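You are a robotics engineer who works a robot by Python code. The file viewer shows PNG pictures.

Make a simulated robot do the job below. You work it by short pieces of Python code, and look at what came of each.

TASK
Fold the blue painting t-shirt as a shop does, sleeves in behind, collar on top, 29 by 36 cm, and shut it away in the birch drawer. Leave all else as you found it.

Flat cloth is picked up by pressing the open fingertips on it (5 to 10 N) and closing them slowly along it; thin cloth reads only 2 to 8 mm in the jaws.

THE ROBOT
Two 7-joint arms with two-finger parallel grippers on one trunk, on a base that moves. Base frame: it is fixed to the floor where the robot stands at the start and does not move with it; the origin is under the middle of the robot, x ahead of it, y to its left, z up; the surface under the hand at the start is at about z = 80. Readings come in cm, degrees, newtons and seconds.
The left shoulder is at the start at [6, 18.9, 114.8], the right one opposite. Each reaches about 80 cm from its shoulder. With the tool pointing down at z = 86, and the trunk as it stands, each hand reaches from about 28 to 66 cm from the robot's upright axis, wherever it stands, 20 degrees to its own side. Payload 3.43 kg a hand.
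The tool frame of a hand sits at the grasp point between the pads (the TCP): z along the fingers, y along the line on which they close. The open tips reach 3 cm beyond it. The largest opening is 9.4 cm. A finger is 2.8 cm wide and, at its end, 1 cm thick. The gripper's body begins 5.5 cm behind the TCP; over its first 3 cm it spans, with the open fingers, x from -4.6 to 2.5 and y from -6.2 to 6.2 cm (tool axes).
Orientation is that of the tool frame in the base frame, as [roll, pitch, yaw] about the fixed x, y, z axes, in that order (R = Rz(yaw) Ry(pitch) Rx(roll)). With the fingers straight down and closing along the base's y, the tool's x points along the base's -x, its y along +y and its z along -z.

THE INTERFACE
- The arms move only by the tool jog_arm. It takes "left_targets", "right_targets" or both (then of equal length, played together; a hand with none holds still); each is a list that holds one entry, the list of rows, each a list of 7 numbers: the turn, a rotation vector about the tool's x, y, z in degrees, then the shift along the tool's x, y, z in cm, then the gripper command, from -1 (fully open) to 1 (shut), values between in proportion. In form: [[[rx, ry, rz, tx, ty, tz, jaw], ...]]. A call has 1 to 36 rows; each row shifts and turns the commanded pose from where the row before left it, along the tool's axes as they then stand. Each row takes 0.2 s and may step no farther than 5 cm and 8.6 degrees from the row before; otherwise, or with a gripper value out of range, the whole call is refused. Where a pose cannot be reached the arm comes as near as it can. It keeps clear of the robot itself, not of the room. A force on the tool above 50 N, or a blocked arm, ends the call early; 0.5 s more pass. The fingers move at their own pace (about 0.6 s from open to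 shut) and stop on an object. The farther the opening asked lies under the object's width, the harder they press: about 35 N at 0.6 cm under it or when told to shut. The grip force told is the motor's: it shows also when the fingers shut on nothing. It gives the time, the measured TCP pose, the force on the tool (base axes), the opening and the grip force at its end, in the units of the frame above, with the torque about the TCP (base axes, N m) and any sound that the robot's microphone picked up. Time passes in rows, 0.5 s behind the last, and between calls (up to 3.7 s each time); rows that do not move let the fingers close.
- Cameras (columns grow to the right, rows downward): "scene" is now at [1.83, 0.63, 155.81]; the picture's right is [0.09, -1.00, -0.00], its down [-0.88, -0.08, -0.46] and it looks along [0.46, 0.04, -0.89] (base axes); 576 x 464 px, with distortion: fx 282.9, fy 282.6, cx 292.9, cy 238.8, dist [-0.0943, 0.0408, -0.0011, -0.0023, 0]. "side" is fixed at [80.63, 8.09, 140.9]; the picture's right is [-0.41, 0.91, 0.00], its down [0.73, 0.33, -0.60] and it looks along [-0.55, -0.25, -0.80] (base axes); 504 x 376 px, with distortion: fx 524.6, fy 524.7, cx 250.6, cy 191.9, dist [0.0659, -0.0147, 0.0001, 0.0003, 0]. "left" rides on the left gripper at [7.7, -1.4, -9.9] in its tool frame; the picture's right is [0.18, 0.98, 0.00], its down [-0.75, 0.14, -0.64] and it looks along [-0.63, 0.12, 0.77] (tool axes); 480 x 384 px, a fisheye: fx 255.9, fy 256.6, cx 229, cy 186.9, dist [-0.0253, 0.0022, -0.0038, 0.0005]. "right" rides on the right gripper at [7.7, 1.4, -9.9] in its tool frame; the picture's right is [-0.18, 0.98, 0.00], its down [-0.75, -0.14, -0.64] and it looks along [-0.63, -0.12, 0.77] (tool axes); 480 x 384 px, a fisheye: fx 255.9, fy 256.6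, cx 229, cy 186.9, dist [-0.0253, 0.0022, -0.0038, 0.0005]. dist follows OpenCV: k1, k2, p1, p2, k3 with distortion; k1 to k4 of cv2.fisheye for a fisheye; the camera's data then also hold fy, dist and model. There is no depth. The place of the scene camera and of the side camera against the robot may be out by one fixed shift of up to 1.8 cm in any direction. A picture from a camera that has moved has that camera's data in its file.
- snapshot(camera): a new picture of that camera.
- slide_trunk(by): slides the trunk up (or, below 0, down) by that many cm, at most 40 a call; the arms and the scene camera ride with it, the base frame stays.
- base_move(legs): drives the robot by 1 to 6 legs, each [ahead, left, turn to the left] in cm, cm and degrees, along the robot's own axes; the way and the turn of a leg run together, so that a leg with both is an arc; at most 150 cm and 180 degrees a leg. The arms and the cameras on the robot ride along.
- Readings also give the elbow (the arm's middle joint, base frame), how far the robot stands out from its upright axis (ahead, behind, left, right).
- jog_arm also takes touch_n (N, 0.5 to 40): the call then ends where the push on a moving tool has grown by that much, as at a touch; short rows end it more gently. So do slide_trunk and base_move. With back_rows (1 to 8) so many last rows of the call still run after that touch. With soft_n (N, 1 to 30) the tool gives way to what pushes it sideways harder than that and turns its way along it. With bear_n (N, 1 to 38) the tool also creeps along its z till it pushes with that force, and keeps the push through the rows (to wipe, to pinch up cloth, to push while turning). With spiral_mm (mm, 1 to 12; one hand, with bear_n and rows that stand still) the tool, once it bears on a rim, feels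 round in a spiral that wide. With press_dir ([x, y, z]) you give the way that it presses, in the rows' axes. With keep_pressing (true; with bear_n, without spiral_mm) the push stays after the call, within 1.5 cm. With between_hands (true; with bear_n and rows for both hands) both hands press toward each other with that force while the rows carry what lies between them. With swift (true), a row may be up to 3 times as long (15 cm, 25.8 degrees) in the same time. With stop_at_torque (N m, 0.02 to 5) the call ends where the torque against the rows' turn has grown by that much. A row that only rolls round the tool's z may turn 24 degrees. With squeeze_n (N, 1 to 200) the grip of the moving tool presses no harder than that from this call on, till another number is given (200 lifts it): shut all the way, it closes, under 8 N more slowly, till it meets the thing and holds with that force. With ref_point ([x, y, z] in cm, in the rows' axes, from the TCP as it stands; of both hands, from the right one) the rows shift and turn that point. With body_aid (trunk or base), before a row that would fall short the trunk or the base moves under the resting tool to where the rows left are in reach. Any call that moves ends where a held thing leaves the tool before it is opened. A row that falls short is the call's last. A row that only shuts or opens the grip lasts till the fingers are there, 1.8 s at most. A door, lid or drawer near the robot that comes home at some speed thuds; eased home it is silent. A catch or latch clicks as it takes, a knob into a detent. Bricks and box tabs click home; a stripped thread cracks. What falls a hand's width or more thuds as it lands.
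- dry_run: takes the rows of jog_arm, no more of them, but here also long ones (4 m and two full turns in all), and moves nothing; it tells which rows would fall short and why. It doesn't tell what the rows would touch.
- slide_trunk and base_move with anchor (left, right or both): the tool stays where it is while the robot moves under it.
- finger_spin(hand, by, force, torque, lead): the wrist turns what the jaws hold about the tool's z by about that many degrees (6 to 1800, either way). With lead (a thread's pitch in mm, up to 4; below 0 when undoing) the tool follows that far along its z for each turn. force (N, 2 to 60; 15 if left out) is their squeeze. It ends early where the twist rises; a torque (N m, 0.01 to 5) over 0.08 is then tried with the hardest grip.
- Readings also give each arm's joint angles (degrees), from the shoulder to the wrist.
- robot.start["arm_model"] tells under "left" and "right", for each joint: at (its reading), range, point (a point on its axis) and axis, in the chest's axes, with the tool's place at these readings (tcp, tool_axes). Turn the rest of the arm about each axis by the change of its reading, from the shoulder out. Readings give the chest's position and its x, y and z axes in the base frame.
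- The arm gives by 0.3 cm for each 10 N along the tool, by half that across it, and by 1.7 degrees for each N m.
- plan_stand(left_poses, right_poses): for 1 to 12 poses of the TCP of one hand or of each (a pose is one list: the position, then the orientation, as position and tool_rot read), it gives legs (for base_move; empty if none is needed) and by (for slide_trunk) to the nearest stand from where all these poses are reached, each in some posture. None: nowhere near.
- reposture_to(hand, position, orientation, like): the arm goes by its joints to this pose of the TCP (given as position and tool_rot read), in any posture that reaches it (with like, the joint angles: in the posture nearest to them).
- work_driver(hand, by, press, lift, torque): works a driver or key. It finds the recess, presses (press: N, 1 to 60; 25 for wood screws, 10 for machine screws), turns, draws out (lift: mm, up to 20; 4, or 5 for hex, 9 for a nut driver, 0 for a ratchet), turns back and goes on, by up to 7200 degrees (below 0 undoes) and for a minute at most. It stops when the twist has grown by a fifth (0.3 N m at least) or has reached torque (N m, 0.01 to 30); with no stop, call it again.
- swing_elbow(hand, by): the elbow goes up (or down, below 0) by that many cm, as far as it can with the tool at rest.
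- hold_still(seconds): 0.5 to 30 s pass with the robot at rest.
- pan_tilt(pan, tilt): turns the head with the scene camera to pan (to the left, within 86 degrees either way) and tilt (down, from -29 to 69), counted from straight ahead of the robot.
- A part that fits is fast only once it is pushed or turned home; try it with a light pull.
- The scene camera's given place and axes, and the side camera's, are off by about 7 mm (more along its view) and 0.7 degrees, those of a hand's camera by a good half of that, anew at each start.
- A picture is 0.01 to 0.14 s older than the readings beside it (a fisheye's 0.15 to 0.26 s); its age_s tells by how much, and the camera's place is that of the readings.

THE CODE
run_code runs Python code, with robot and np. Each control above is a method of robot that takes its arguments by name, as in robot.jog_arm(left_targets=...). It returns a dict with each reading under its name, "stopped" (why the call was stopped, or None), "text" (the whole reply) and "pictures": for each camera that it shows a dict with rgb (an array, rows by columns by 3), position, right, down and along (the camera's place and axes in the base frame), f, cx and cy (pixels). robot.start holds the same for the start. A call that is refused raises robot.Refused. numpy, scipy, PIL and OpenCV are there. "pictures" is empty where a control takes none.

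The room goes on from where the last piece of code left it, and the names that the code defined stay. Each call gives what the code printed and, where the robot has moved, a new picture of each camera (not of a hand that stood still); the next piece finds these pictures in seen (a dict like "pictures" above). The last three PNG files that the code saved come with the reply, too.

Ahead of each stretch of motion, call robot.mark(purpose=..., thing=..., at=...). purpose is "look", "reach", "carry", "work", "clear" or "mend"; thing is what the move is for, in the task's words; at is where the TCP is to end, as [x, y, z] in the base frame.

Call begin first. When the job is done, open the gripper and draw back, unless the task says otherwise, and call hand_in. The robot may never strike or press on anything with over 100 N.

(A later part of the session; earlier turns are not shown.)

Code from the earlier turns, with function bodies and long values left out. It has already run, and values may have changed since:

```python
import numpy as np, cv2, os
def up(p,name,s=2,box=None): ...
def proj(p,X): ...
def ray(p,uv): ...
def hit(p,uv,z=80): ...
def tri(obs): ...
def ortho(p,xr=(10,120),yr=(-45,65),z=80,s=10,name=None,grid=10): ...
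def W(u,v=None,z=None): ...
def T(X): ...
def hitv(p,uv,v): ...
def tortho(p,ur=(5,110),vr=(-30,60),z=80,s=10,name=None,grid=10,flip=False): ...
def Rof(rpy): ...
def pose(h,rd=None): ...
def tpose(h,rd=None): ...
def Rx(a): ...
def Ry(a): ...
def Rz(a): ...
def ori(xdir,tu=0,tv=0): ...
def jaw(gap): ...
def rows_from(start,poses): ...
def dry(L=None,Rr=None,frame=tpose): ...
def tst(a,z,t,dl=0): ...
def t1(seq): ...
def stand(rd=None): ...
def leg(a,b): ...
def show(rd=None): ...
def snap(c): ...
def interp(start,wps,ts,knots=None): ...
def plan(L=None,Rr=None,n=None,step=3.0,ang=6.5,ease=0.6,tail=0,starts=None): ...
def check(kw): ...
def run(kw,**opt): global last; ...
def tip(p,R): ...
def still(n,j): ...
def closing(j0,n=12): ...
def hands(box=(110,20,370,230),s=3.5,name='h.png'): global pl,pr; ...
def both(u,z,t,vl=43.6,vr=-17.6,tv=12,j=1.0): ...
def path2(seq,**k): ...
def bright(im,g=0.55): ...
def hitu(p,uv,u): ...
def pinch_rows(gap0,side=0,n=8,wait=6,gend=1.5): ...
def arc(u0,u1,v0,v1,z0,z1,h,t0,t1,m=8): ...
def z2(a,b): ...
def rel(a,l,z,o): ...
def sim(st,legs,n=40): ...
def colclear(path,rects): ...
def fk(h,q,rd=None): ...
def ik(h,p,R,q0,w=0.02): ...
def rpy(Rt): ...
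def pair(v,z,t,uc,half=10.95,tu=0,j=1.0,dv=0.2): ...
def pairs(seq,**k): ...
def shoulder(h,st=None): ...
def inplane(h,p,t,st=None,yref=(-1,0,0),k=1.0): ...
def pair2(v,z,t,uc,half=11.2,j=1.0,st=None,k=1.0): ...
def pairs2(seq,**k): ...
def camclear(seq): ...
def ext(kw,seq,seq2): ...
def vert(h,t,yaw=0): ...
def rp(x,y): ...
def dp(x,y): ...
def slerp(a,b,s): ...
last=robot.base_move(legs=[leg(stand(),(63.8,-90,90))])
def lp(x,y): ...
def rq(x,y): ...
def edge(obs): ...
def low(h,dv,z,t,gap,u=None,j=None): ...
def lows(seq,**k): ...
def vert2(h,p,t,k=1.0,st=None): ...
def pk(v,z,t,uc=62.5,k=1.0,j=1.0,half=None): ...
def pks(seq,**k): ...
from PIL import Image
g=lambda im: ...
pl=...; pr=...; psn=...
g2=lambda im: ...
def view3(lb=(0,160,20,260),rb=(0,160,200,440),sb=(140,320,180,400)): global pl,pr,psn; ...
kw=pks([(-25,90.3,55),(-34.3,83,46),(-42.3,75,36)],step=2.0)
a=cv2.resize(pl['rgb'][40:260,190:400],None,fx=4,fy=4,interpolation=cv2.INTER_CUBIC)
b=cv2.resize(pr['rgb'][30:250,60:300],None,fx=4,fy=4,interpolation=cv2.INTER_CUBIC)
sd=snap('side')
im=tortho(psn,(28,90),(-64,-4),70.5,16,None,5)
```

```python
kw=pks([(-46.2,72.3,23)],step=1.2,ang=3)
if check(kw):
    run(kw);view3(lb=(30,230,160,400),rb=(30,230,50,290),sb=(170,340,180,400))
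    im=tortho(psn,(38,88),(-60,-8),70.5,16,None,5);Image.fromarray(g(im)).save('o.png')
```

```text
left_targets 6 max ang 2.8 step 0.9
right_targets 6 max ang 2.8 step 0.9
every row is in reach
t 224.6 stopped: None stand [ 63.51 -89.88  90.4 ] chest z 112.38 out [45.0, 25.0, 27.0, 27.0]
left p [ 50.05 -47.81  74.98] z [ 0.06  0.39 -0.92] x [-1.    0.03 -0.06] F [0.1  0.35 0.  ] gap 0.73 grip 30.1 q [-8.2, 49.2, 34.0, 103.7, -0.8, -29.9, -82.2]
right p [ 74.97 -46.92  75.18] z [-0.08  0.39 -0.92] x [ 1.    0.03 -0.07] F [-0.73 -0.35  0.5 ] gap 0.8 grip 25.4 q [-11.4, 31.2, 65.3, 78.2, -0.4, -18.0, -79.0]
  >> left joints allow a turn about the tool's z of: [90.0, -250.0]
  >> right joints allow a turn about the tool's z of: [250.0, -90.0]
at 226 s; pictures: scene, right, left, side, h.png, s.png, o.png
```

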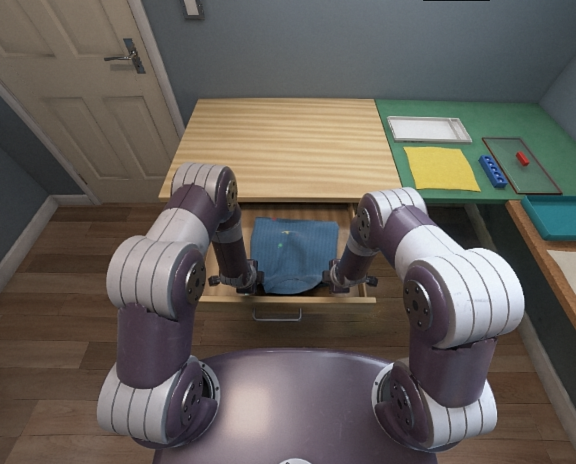

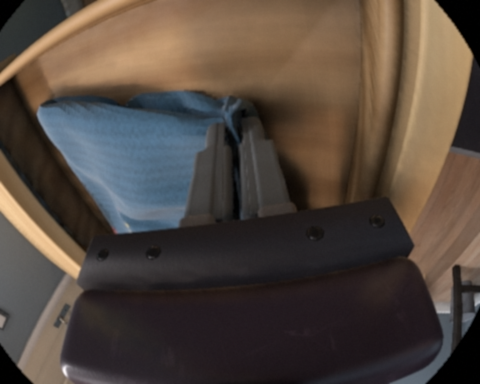

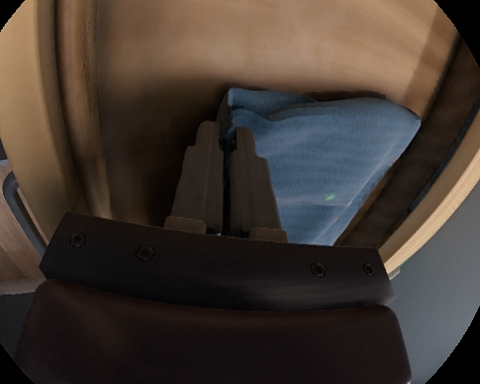

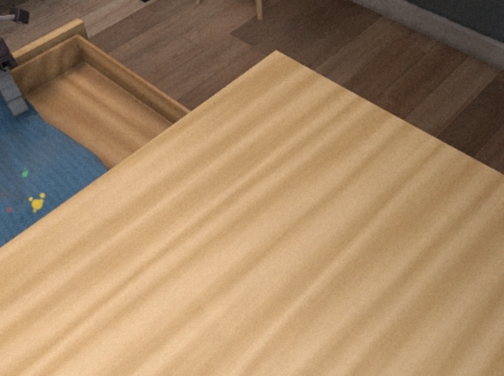

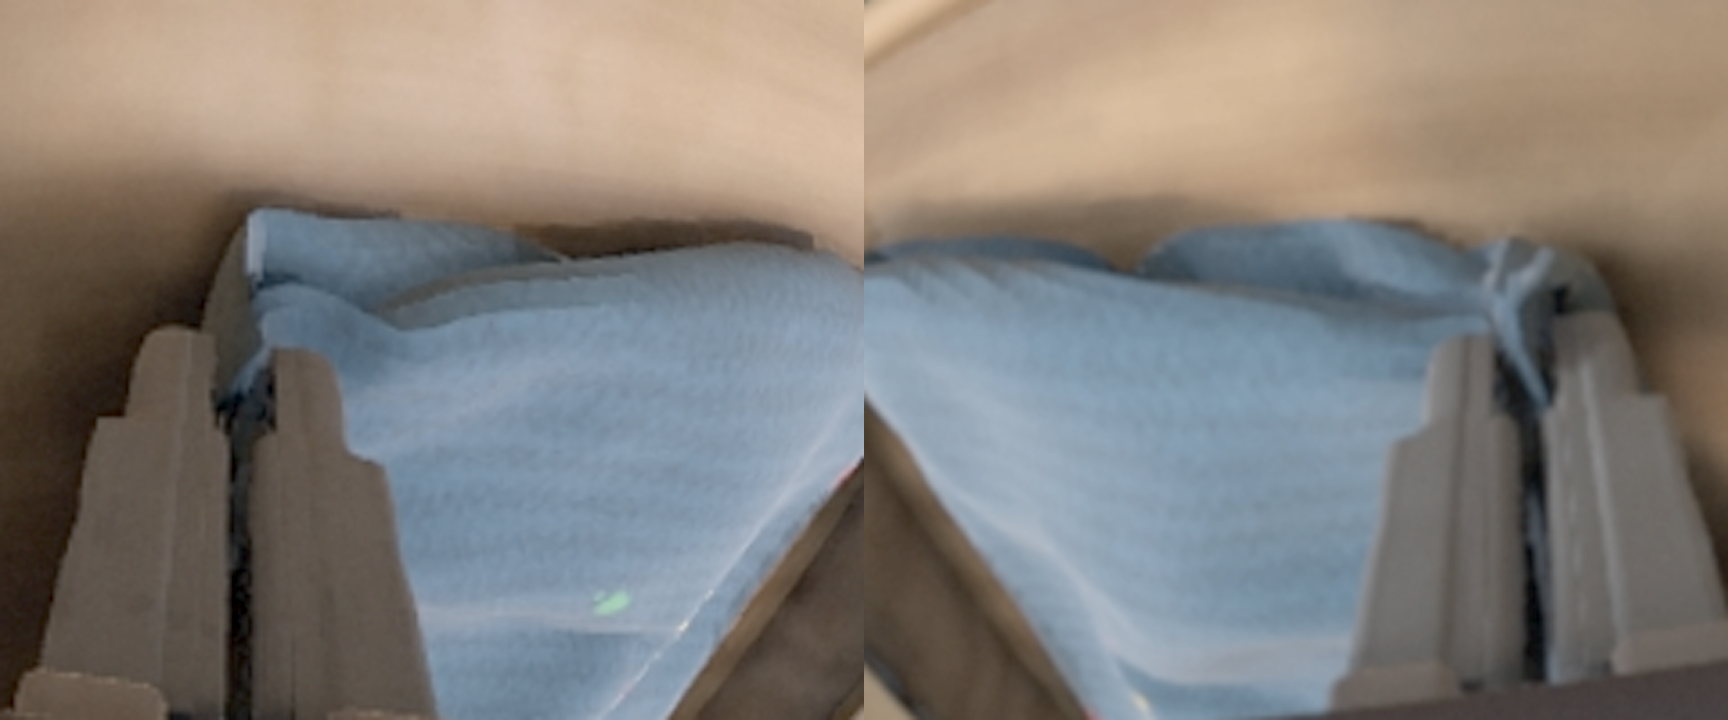

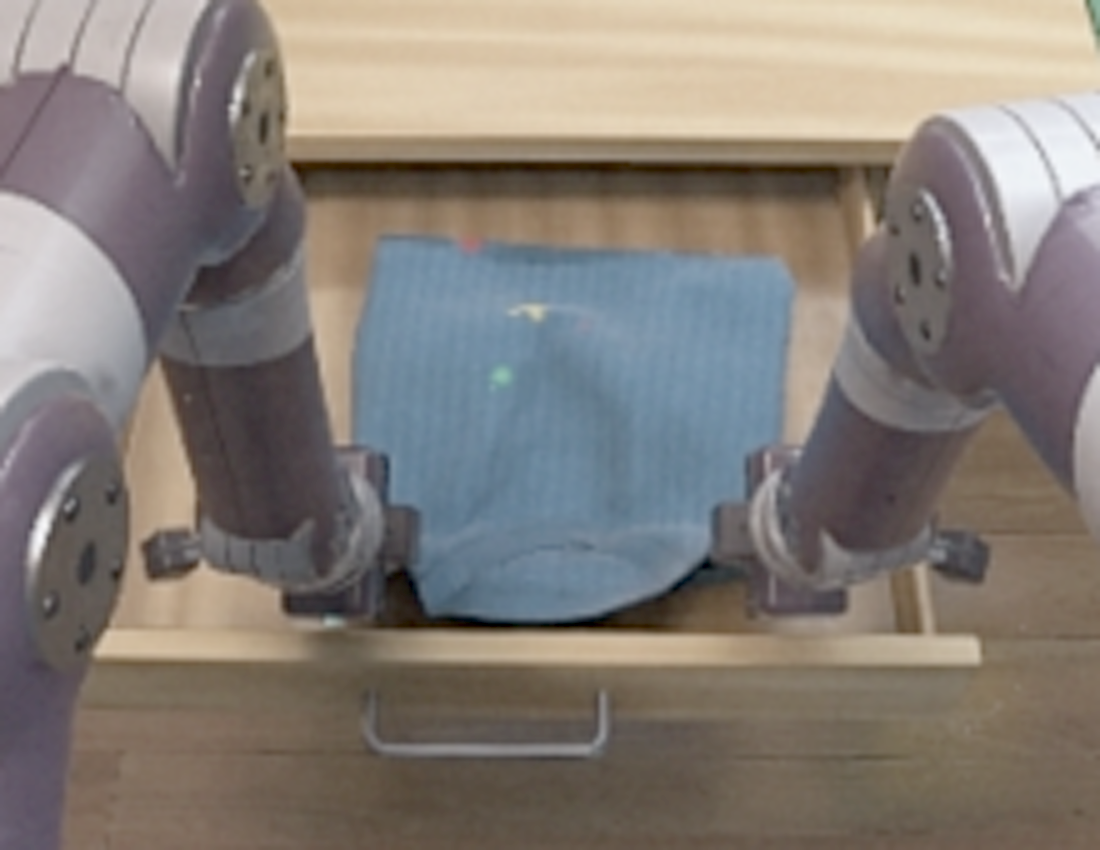

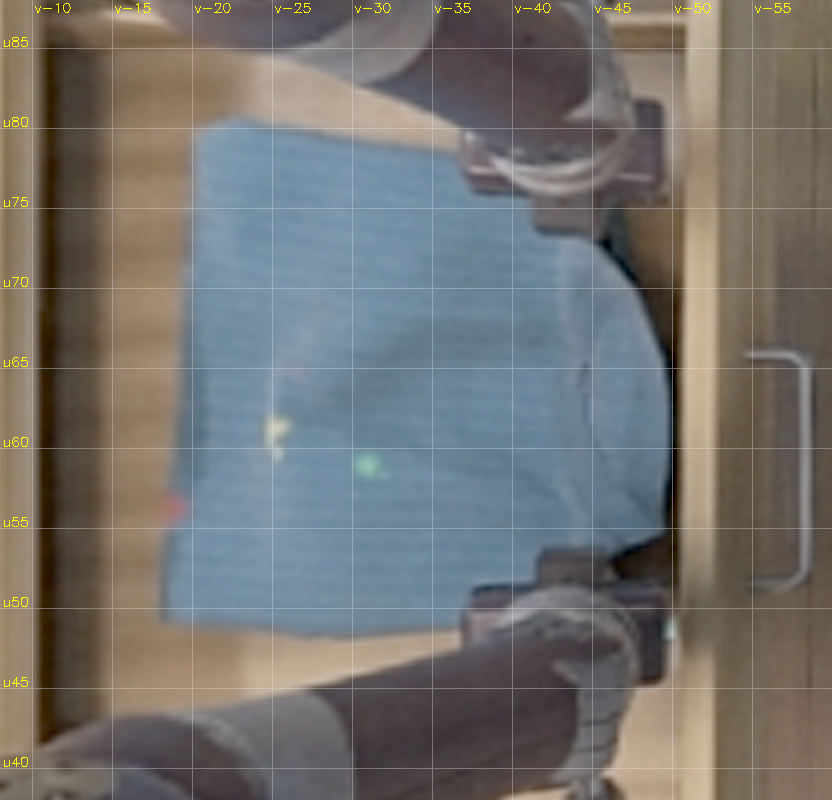

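```python
acc=np.mean([snap('scene')['rgb'].astype(float) for _ in range(6)],0)
Image.fromarray(g2(cv2.resize(acc[255:310,245:345],None,fx=14,fy=14,interpolation=cv2.INTER_CUBIC).clip(0,255))).save('s.png')
a=cv2.resize(pl['rgb'][70:250,70:280],None,fx=4,fy=4,interpolation=cv2.INTER_CUBIC)
b=cv2.resize(pr['rgb'][70:250,190:400],None,fx=4,fy=4,interpolation=cv2.INTER_CUBIC)
Image.fromarray(g2(np.hstack([a,b]))).save('h.png')
print('front wall foot L',T(hit(pl,[(97,100),(99,150)],68)),'R',T(hit(pr,[(360,50),(355,150)],68)))
import glob,os
print(sorted(glob.glob('*.png'),key=os.path.getmtime))
```

```text
front wall foot L [[ 48.5  -54.28  68.  ]
 [ 52.33 -54.57  68.  ]] R [[ 79.52 -53.19  68.  ]
 [ 72.29 -53.42  68.  ]]
['o3.png', 'c.png', 'o2.png', 'l.png', 'r.png', 'd.png', 'o1.png', 'h0.png', 'sc.png', 'hh.png', 'sd.png', 'o.png', 's.png', 'h.png']
at 233 s; pictures: s.png, h.png
```

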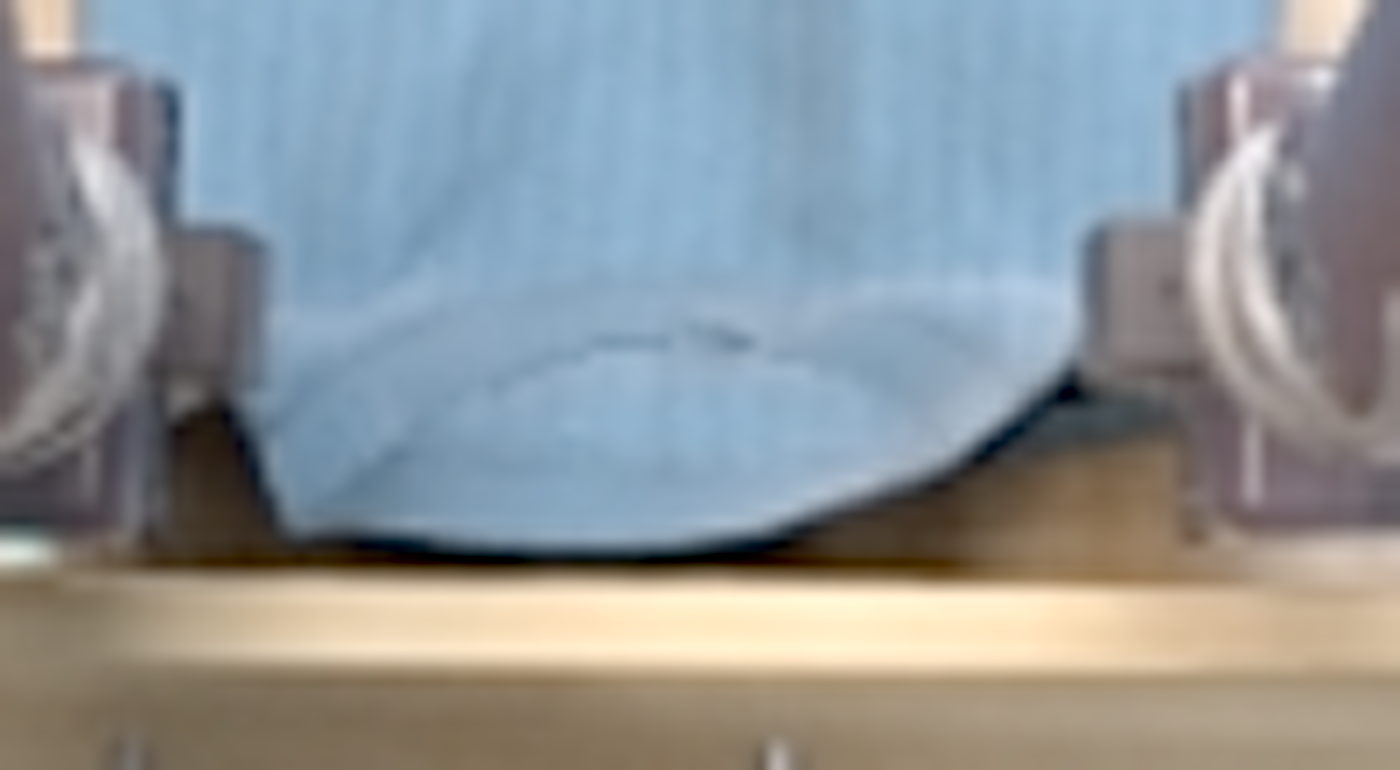

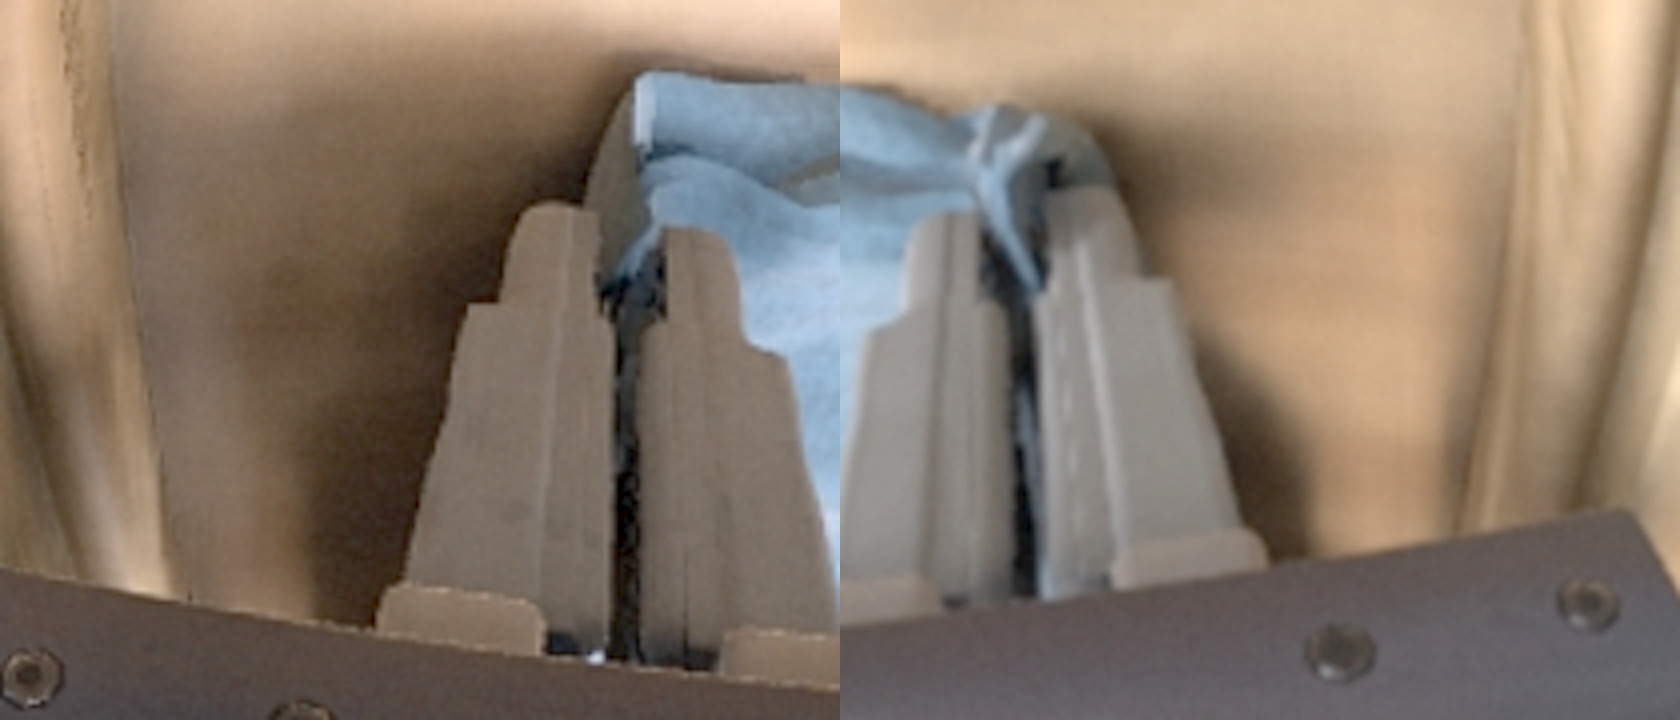

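```python
robot.mark(purpose='clear',thing='blue painting t-shirt',at=list(map(float,W(62.5,-51,85))))
j3=jaw(3.0);print(j3)
kw0=pks([(-46.3,72.3,23,62.5,1,j3)],step=1)
kw=pks([(-46.3,72.3,23,62.5,1,j3),(-48.7,76.0,26,62.5,1,j3),(-49.5,82.5,29,62.5,1,j3,13.0)],step=1.3,ang=3)
for k in kw: print(np.round(kw[k][0],2))
if check(kw):
    run(kw);view3(lb=(30,230,160,400),rb=(30,230,50,290),sb=(170,340,180,400))
    im=tortho(psn,(38,88),(-60,-8),70.5,16,None,5);Image.fromarray(g(im)).save('o.png')
```

```text
0.36170212765957455
[[-0.01  0.09 -0.14 -0.04 -0.01 -0.01  0.73]
 [-0.01  0.1  -0.16 -0.03 -0.02 -0.03  0.43]
 [-0.52 -0.1  -0.   -0.02 -0.12 -0.28  0.36]
 [-0.76 -0.17  0.05 -0.06 -0.34 -1.07  0.36]
 [-0.87 -0.2   0.06 -0.09 -0.36 -1.66  0.36]
 [-0.89 -0.18  0.06 -0.09  0.01 -1.54  0.36]
 [-0.66  0.02  0.05 -0.02  0.28 -1.3   0.36]
 [-0.61  0.02  0.04  0.05  0.34 -1.24  0.36]
 [-0.53  0.02  0.04  0.08  0.37 -1.1   0.36]
 [-0.44  0.01  0.03  0.09  0.37 -0.92  0.36]
 [-0.37  0.01  0.03  0.09  0.35 -0.76  0.36]
 [-0.32  0.01  0.02  0.08  0.34 -0.66  0.36]]
[[-0.06  0.06  0.   -0.02  0.05  0.04  0.73]
 [-0.07  0.07  0.   -0.02  0.08 -0.02  0.43]
 [ 0.49 -0.14 -0.04 -0.02  0.17 -0.28  0.36]
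 [ 0.75 -0.23 -0.06 -0.08  0.35 -1.06  0.36]
 [ 0.86 -0.26 -0.07 -0.13  0.34 -1.66  0.36]
 [ 0.88 -0.24 -0.08 -0.11 -0.02 -1.54  0.36]
 [ 0.66 -0.02 -0.06 -0.04 -0.28 -1.3   0.36]
 [ 0.61 -0.02 -0.06  0.02 -0.33 -1.24  0.36]
 [ 0.53 -0.02 -0.05  0.06 -0.36 -1.1   0.36]
 [ 0.44 -0.01 -0.04  0.07 -0.36 -0.92  0.36]
 [ 0.37 -0.01 -0.03  0.07 -0.34 -0.76  0.36]
 [ 0.32 -0.01 -0.03  0.07 -0.34 -0.67  0.36]]
left_targets 12 max ang 0.9 step 1.7
right_targets 12 max ang 0.9 step 1.7
every row is in reach
t 235.6 stopped: None stand [ 63.51 -89.88  90.4 ] chest z 112.37 out [43.0, 25.0, 27.0, 27.0]
left p [ 49.36 -51.34  85.06] z [ 0.07  0.48 -0.88] x [-1.    0.03 -0.06] F [-0.09  0.28 -0.3 ] gap 3.04 grip 0.0 q [-8.2, 27.6, 36.2, 123.8, 0.2, -36.6, -82.8]
right p [ 75.75 -50.53  85.1 ] z [-0.09  0.47 -0.88] x [ 1.    0.05 -0.08] F [-1.01 -0.76  0.2 ] gap 3.0 grip 0.1 q [-11.5, 5.7, 66.7, 101.4, 0.4, -22.7, -80.2]
  >> left joints allow a turn about the tool's z of: [80.0, -250.0]
  >> right joints allow a turn about the tool's z of: [250.0, -90.0]
at 236 s; pictures: scene, right, left, side, h.png, s.png, o.png
```

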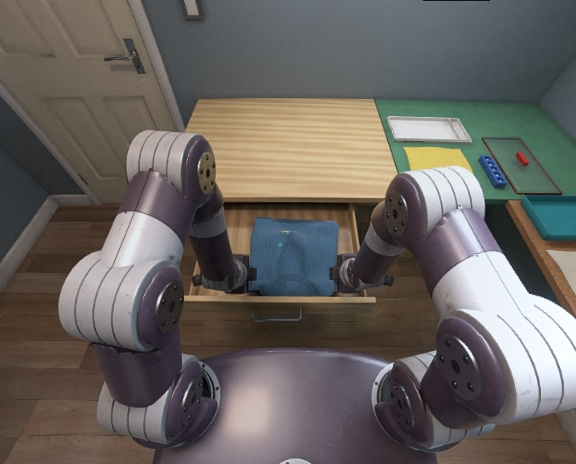

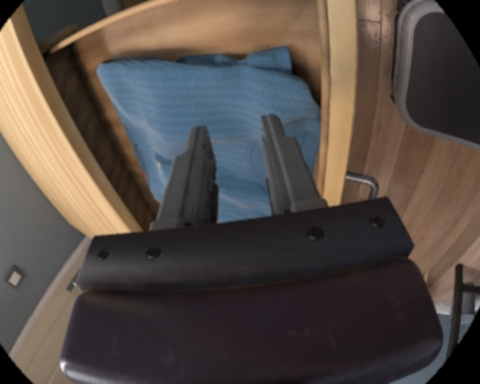

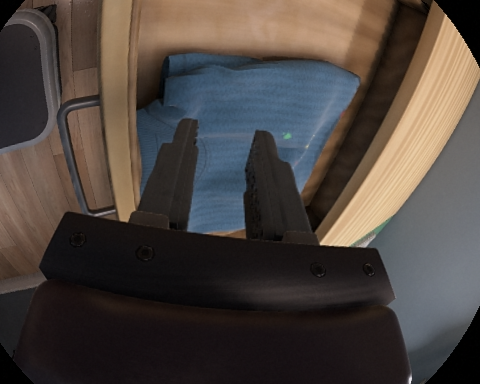

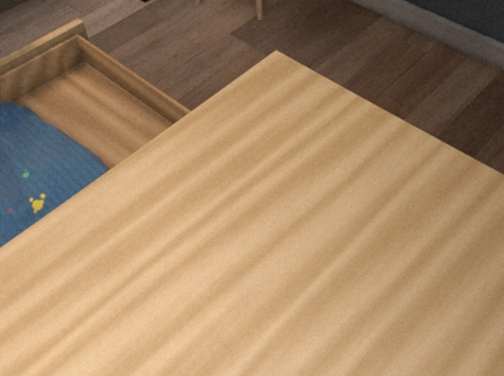

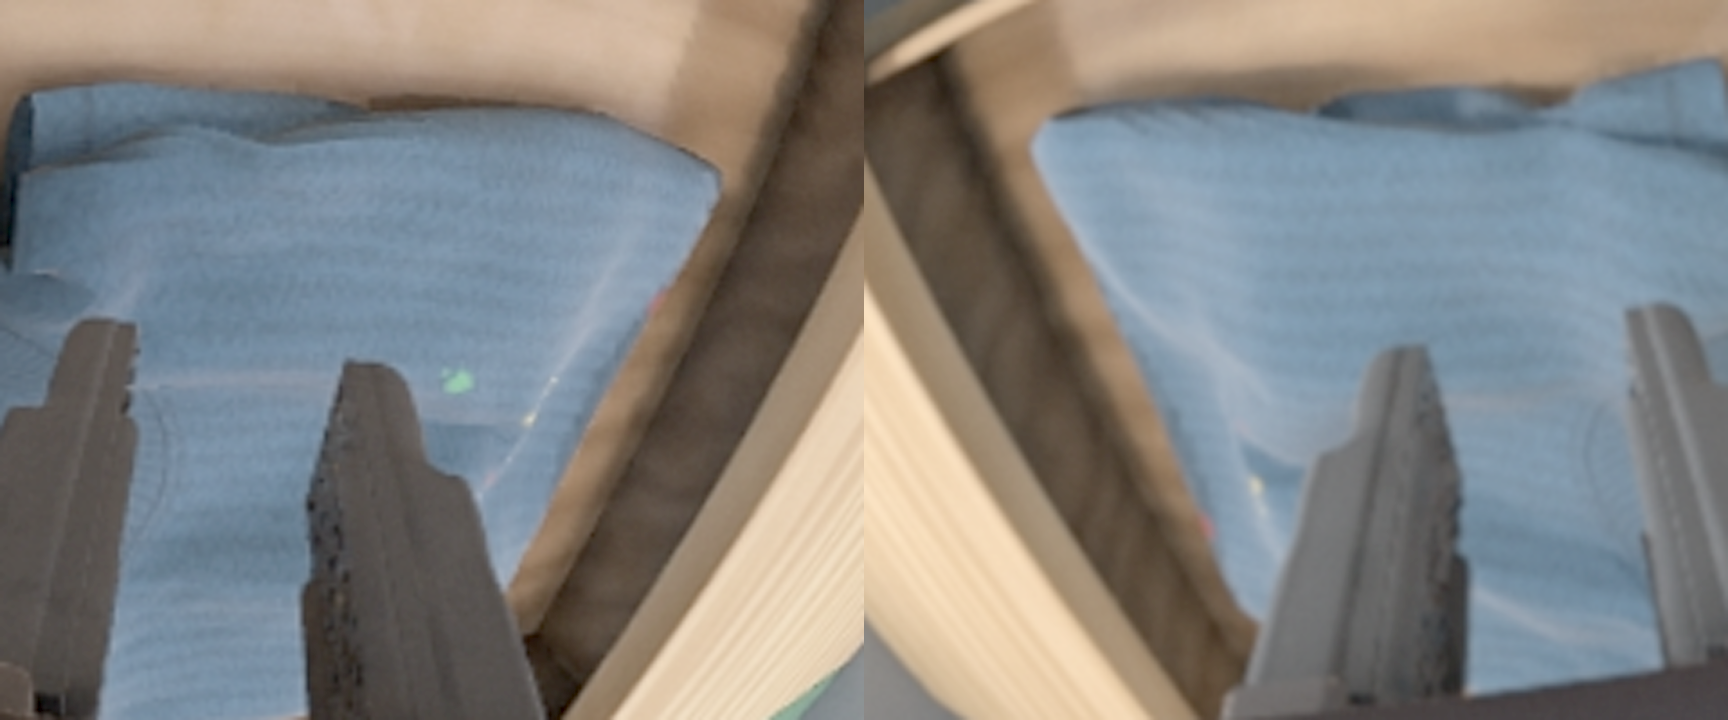

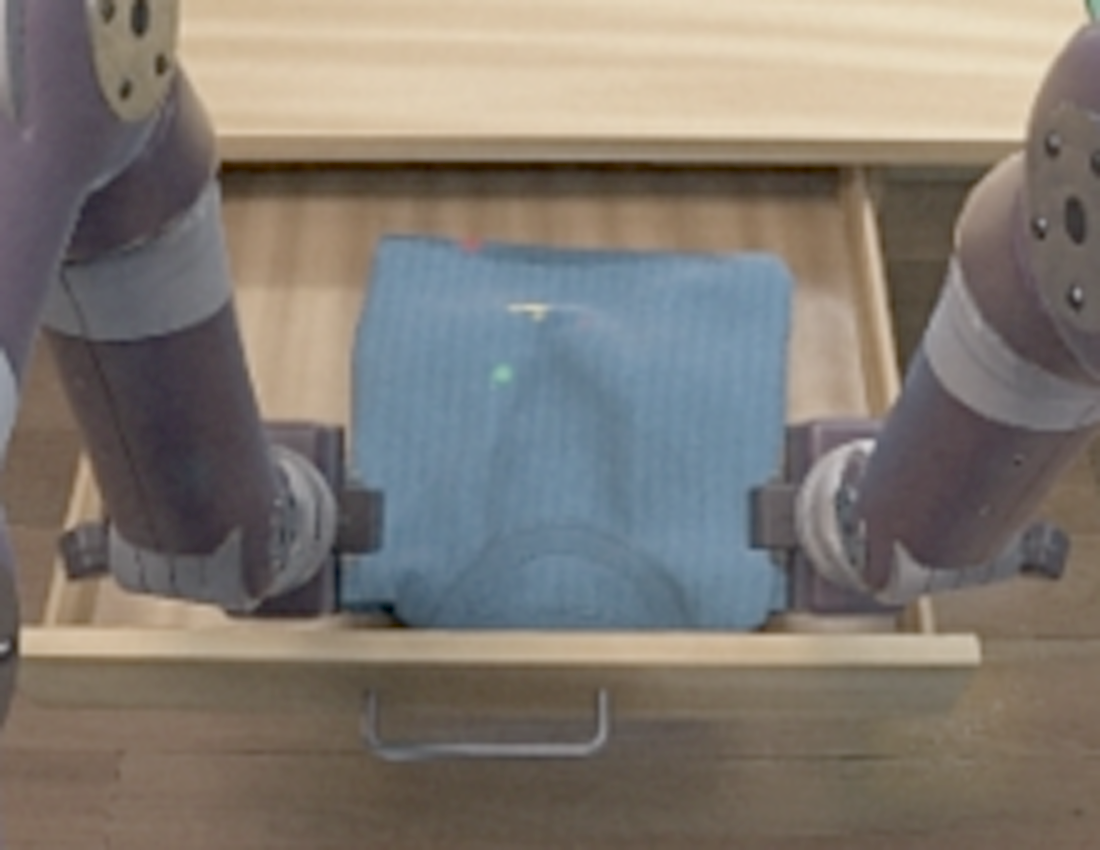

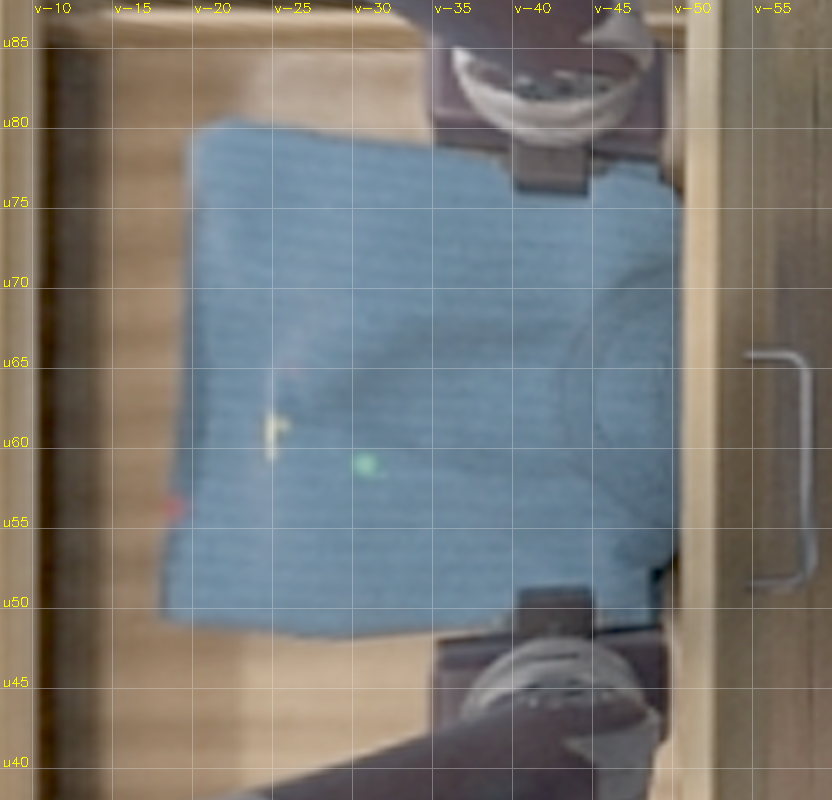

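```python
def avg(c,n=5):
    p=snap(c);p=dict(p);p['rgb']=np.mean([p['rgb'].astype(float)]+[snap(c)['rgb'].astype(float) for _ in range(n-1)],0).round().astype(np.uint8);return p
pl,pr,psn=avg('left'),avg('right'),avg('scene')
a=cv2.resize(pl['rgb'][40:220,90:250],None,fx=5.5,fy=5.5,interpolation=cv2.INTER_CUBIC)
b=cv2.resize(pr['rgb'][30:210,200:360],None,fx=5.5,fy=5.5,interpolation=cv2.INTER_CUBIC)
Image.fromarray(g2(np.hstack([a,b]))).save('h.png')
a=tortho(pl,(42,84),(-60,-12),70,18,None,5);b=tortho(pr,(42,84),(-60,-12),70,18,None,5)
Image.fromarray(g(np.hstack([a,b]))).save('o.png')
```

```text
at 236 s; pictures: h.png, o.png
```

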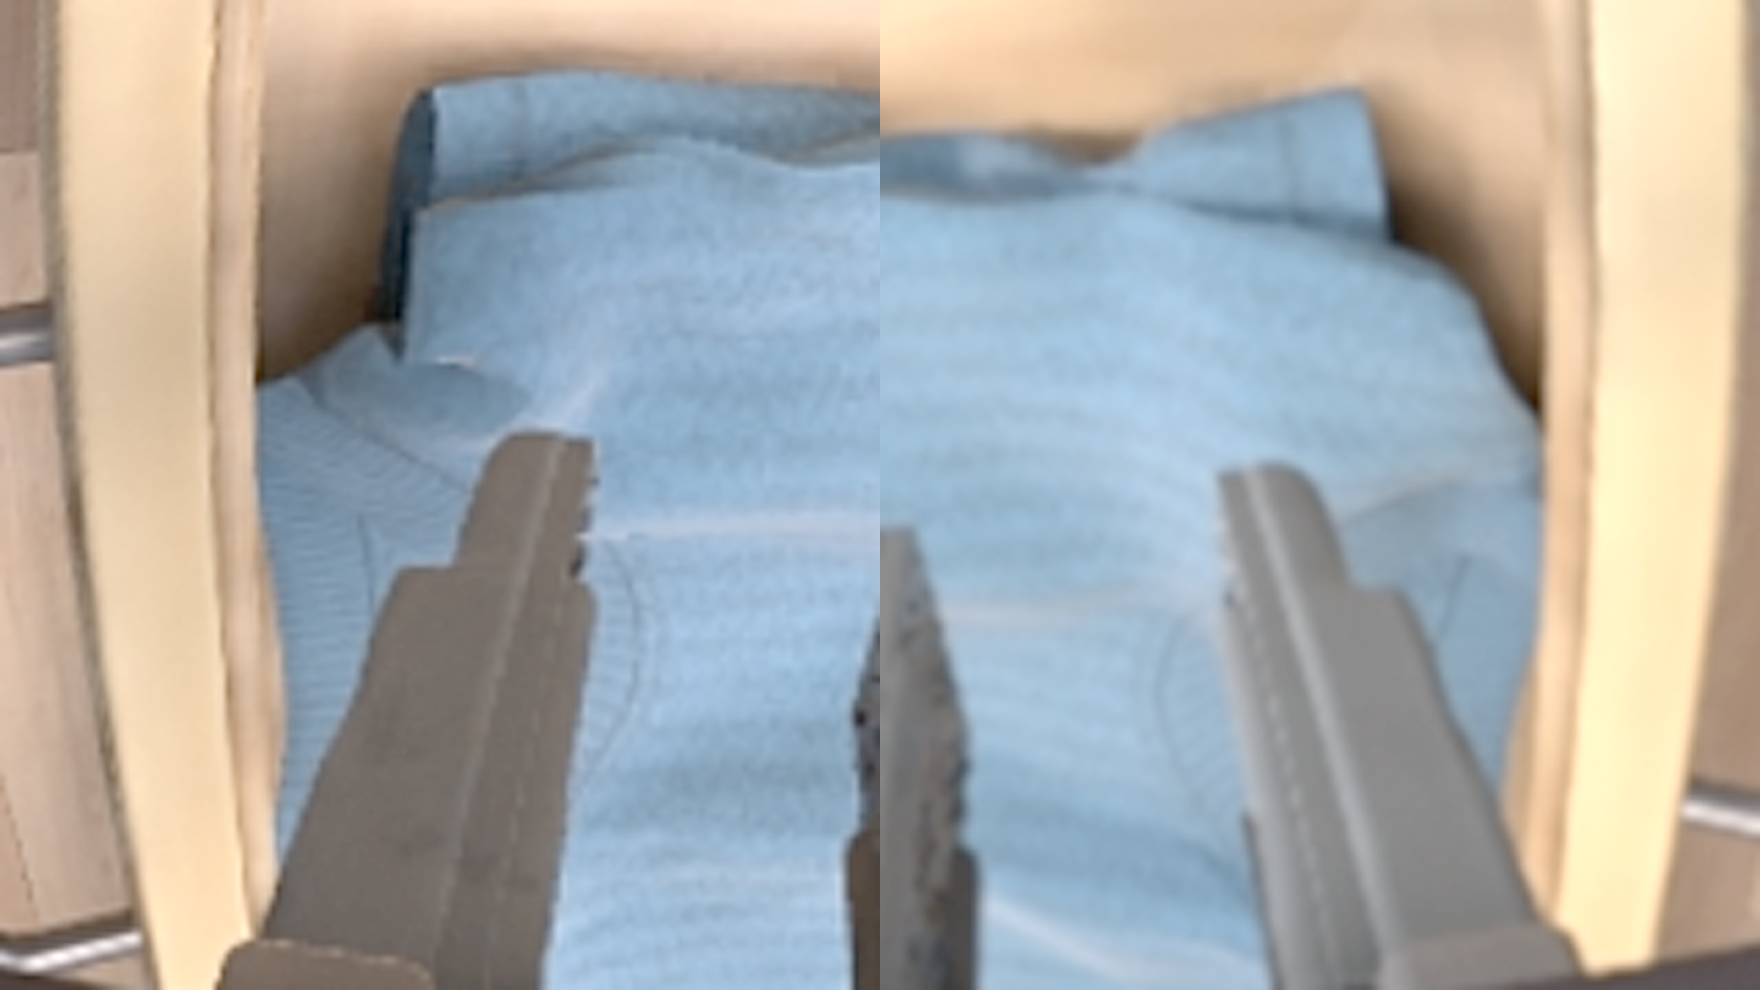

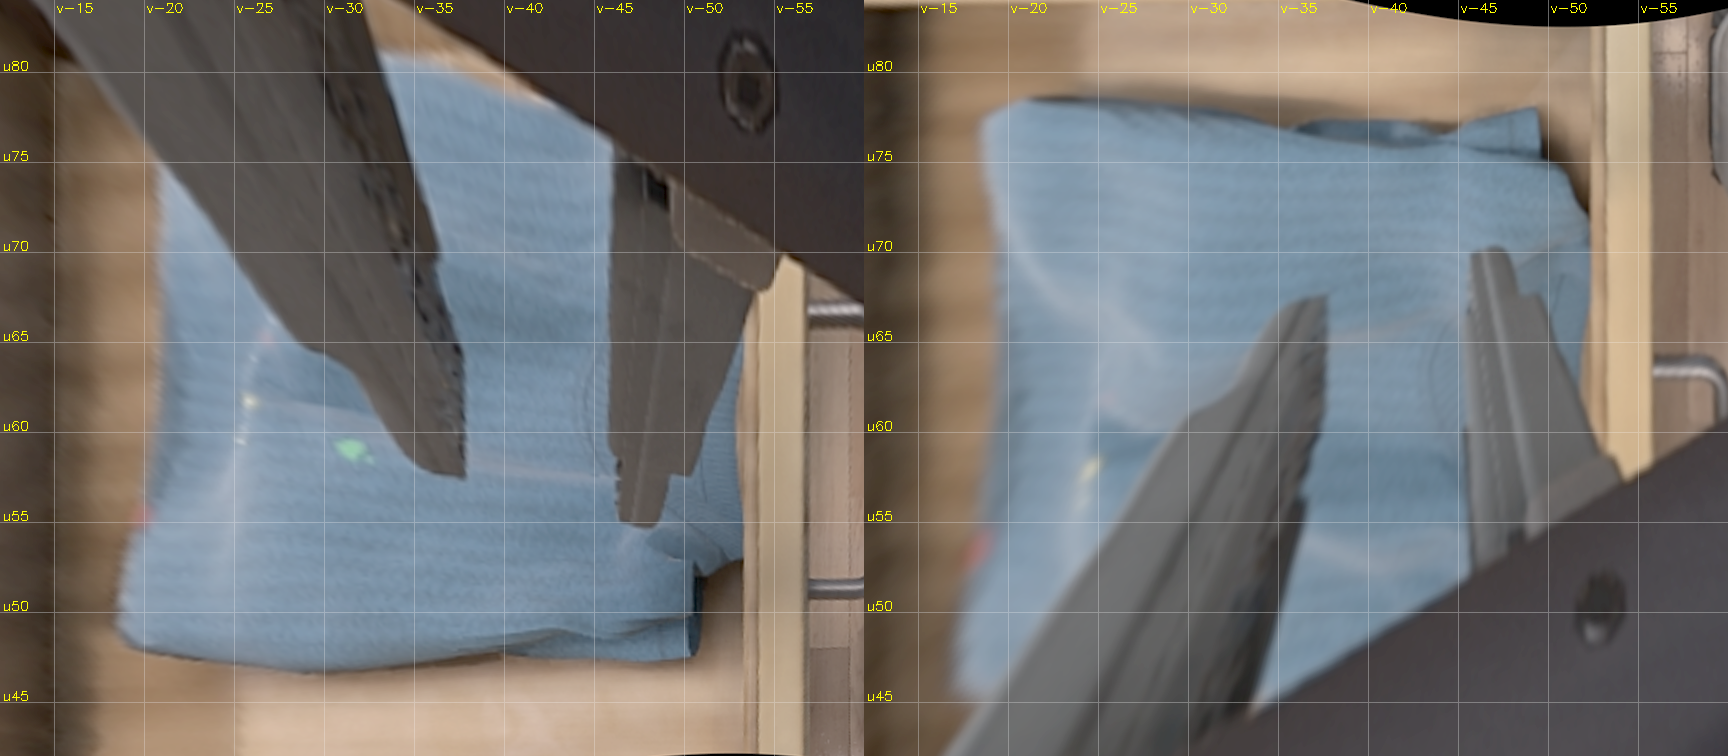

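```python
def edges(p,z,vs,ur=(42,86)):
    s=20
    im=tortho(p,ur,(-60,-10),z,s,None,0).astype(float)
    b=(im[...,2]-im[...,0])/(im.sum(2)+1)*3
    out=[]
    for v in vs:
        c=int((-10-v)*s);col=b[:,c-5:c+6].mean(1)
        hi=np.percentile(col,80);lo=np.percentile(col,8)
        idx=np.where(col>(hi+lo)/2)[0]
        out.append((v,round(ur[1]-idx.max()/s,1),round(ur[1]-idx.min()/s,1),round((idx.max()-idx.min())/s,1)))
    return out
print('scene cam',T(psn['position']),'L',T(pl['position']),'R',T(pr['position']))
for z in (70,71.5):
    print(z,edges(psn,z,[-21,-23,-26,-29,-32,-34]))
# paint spots for height and frame check
def spot(p,uv,r,kind):
    x0,y0=int(uv[0]),int(uv[1]);w=p['rgb'][y0-r:y0+r+1,x0-r:x0+r+1].astype(float)
    sc={'g':w[...,1]-w[...,2],'y':w[...,0]+w[...,1]-2*w[...,2],'r':w[...,0]-w[...,1]}[kind]
    sc=np.clip(sc-(np.median(sc)+0.5*(sc.max()-np.median(sc))),0,None);yy,xx=np.mgrid[-r:r+1,-r:r+1]
    return (x0+(sc*xx).sum()/sc.sum(),y0+(sc*yy).sum()/sc.sum())
sd=avg('side')
gs=spot(psn,(280,244),4,'g');gl=spot(pl,(287,135),6,'g');gd=spot(sd,(26,174),6,'g')
print('green',gs,gl,gd)
for ob in ([(psn,gs),(pl,gl)],[(sd,gd),(pl,gl)],[(psn,gs),(sd,gd)]):
    X,e=tri(ob);print(T(X),e)
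rl=spot(pl,(342,114),4,'r');rr=spot(pr,(145,176),4,'r');rs=spot(psn,(274,219),3,'r')
for ob in ([(pl,rl),(pr,rr)],[(pl,rl),(psn,rs)],[(pr,rr),(psn,rs)]):
    X,e=tri(ob);print('red',T(X),e)
Image.fromarray(g(np.hstack([cv2.resize(pl['rgb'][30:260,110:390],None,fx=3.2,fy=3.2,interpolation=cv2.INTER_CUBIC),cv2.resize(pr['rgb'][20:250,70:350],None,fx=3.2,fy=3.2,interpolation=cv2.INTER_CUBIC)]))).save('h.png')
Image.fromarray(g(tortho(sd,(40,70),(-60,-20),70.5,20,None,5))).save('sd.png')
```

```text
scene cam [ 63.67 -87.06 154.48] L [ 40.98 -57.25  92.56] R [ 84.32 -56.17  92.49]
70 [(-21, np.float64(48.8), np.float64(80.4), np.float64(31.6)), (-23, np.float64(48.6), np.float64(80.6), np.float64(32.0)), (-26, np.float64(48.3), np.float64(80.2), np.float64(31.8)), (-29, np.float64(48.2), np.float64(79.6), np.float64(31.4)), (-32, np.float64(48.4), np.float64(79.2), np.float64(30.8)), (-34, np.float64(48.6), np.float64(79.0), np.float64(30.4))]
71.5 [(-21, np.float64(49.1), np.float64(79.5), np.float64(30.4)), (-23, np.float64(49.0), np.float64(80.4), np.float64(31.4)), (-26, np.float64(48.8), np.float64(80.0), np.float64(31.3)), (-29, np.float64(48.4), np.float64(79.4), np.float64(31.0)), (-32, np.float64(48.6), np.float64(79.1), np.float64(30.4)), (-34, np.float64(48.8), np.float64(78.9), np.float64(30.0))]
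green (np.float64(280.0581395348837), np.float64(244.34883720930233)) (np.float64(287.19884726224785), np.float64(135.80115273775215)) (np.float64(25.35302013422819), np.float64(174.49261744966444))
[ 59.14 -30.88  69.92] [array([0.5, 1. ]), array([ 2.5, -0.3])]
[ 58.08 -33.02  71.34] [array([ 0.4, -0. ]), array([-0.2,  0.4])]
[ 58.75 -32.05  72.4 ] [array([-1. , -0.1]), array([-2. ,  1.3])]
red [ 55.06 -20.33  70.86] [array([2.1, 1.1]), array([ 1.7, -1. ])]
red [ 56.23 -17.02  68.58] [array([ 1. , -0.3]), array([0.4, 0.4])]
red [ 56.09 -20.49  72.09] [array([-3.6, -0.4]), array([-0.9,  1.7])]
at 236 s; pictures: h.png, sd.png
```

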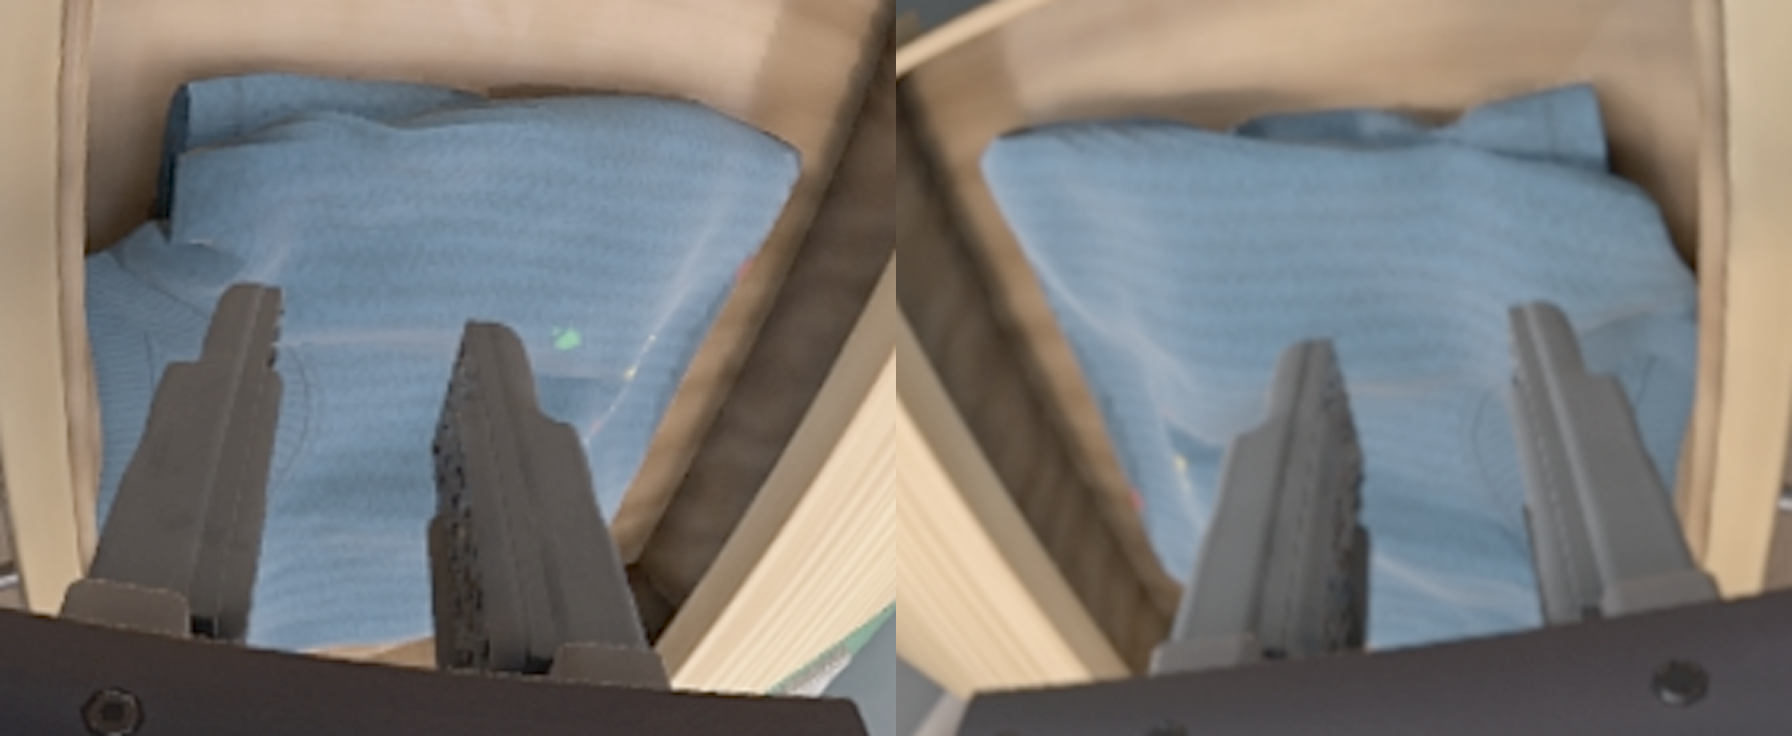

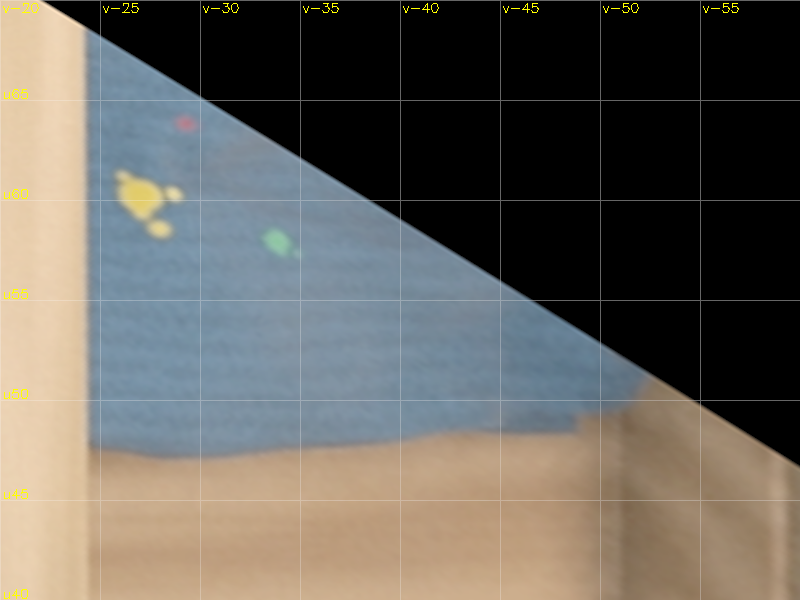

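```python
print(last['text'])
a=tortho(pr,(70,92),(-60,-10),74.8,18,None,2);b=tortho(pr,(70,92),(-60,-10),68,18,None,2)
Image.fromarray(g(np.vstack([a,b]))).save('o.png')
```

```text
time: 235.6
left_position: [30.63, -64.3, 85.06]
left_tool_rot: [151.4, 3.4, 160.0]
left_ft_force: [0.0, 0.3, -0.3]
left_torque: [-0.02, 0.0, 0.0]
left_finger_gap: 3.04
left_grasp_force: 0.0
left_joint angles: [-8.2, 27.6, 36.2, 123.8, 0.2, -36.6, -82.8]
left_elbow: [26.3, -73.09, 130.38]
right_position: [55.93, -71.86, 85.1]
right_tool_rot: [-151.6, 4.7, -15.7]
right_ft_force: [-1.2, -0.4, 0.2]
right_torque: [0.04, -0.13, -0.08]
right_finger_gap: 3.0
right_grasp_force: 0.1
right_joint angles: [-11.5, 5.7, 66.7, 101.4, 0.4, -22.7, -80.2]
right_elbow: [53.89, -88.0, 129.7]
left joints allow a turn about the tool's z of: [80.0, -250.0]
right joints allow a turn about the tool's z of: [250.0, -90.0]
trunk travel left (down, up): [-69.5, 29.5]
robot x, y, heading: [31.89, -105.33, 72.0]
stands out: [43.0, 25.0, 27.0, 27.0]
chest position: [32.06, -105.32, 112.37]
chest axes: [[0.3137, 0.9495, -0.0011], [-0.9495, 0.3137, 0.0], [0.0003, 0.0011, 1.0]]
head pan, tilt: [0.0, 55.0]
at 236 s; pictures: o.png
```

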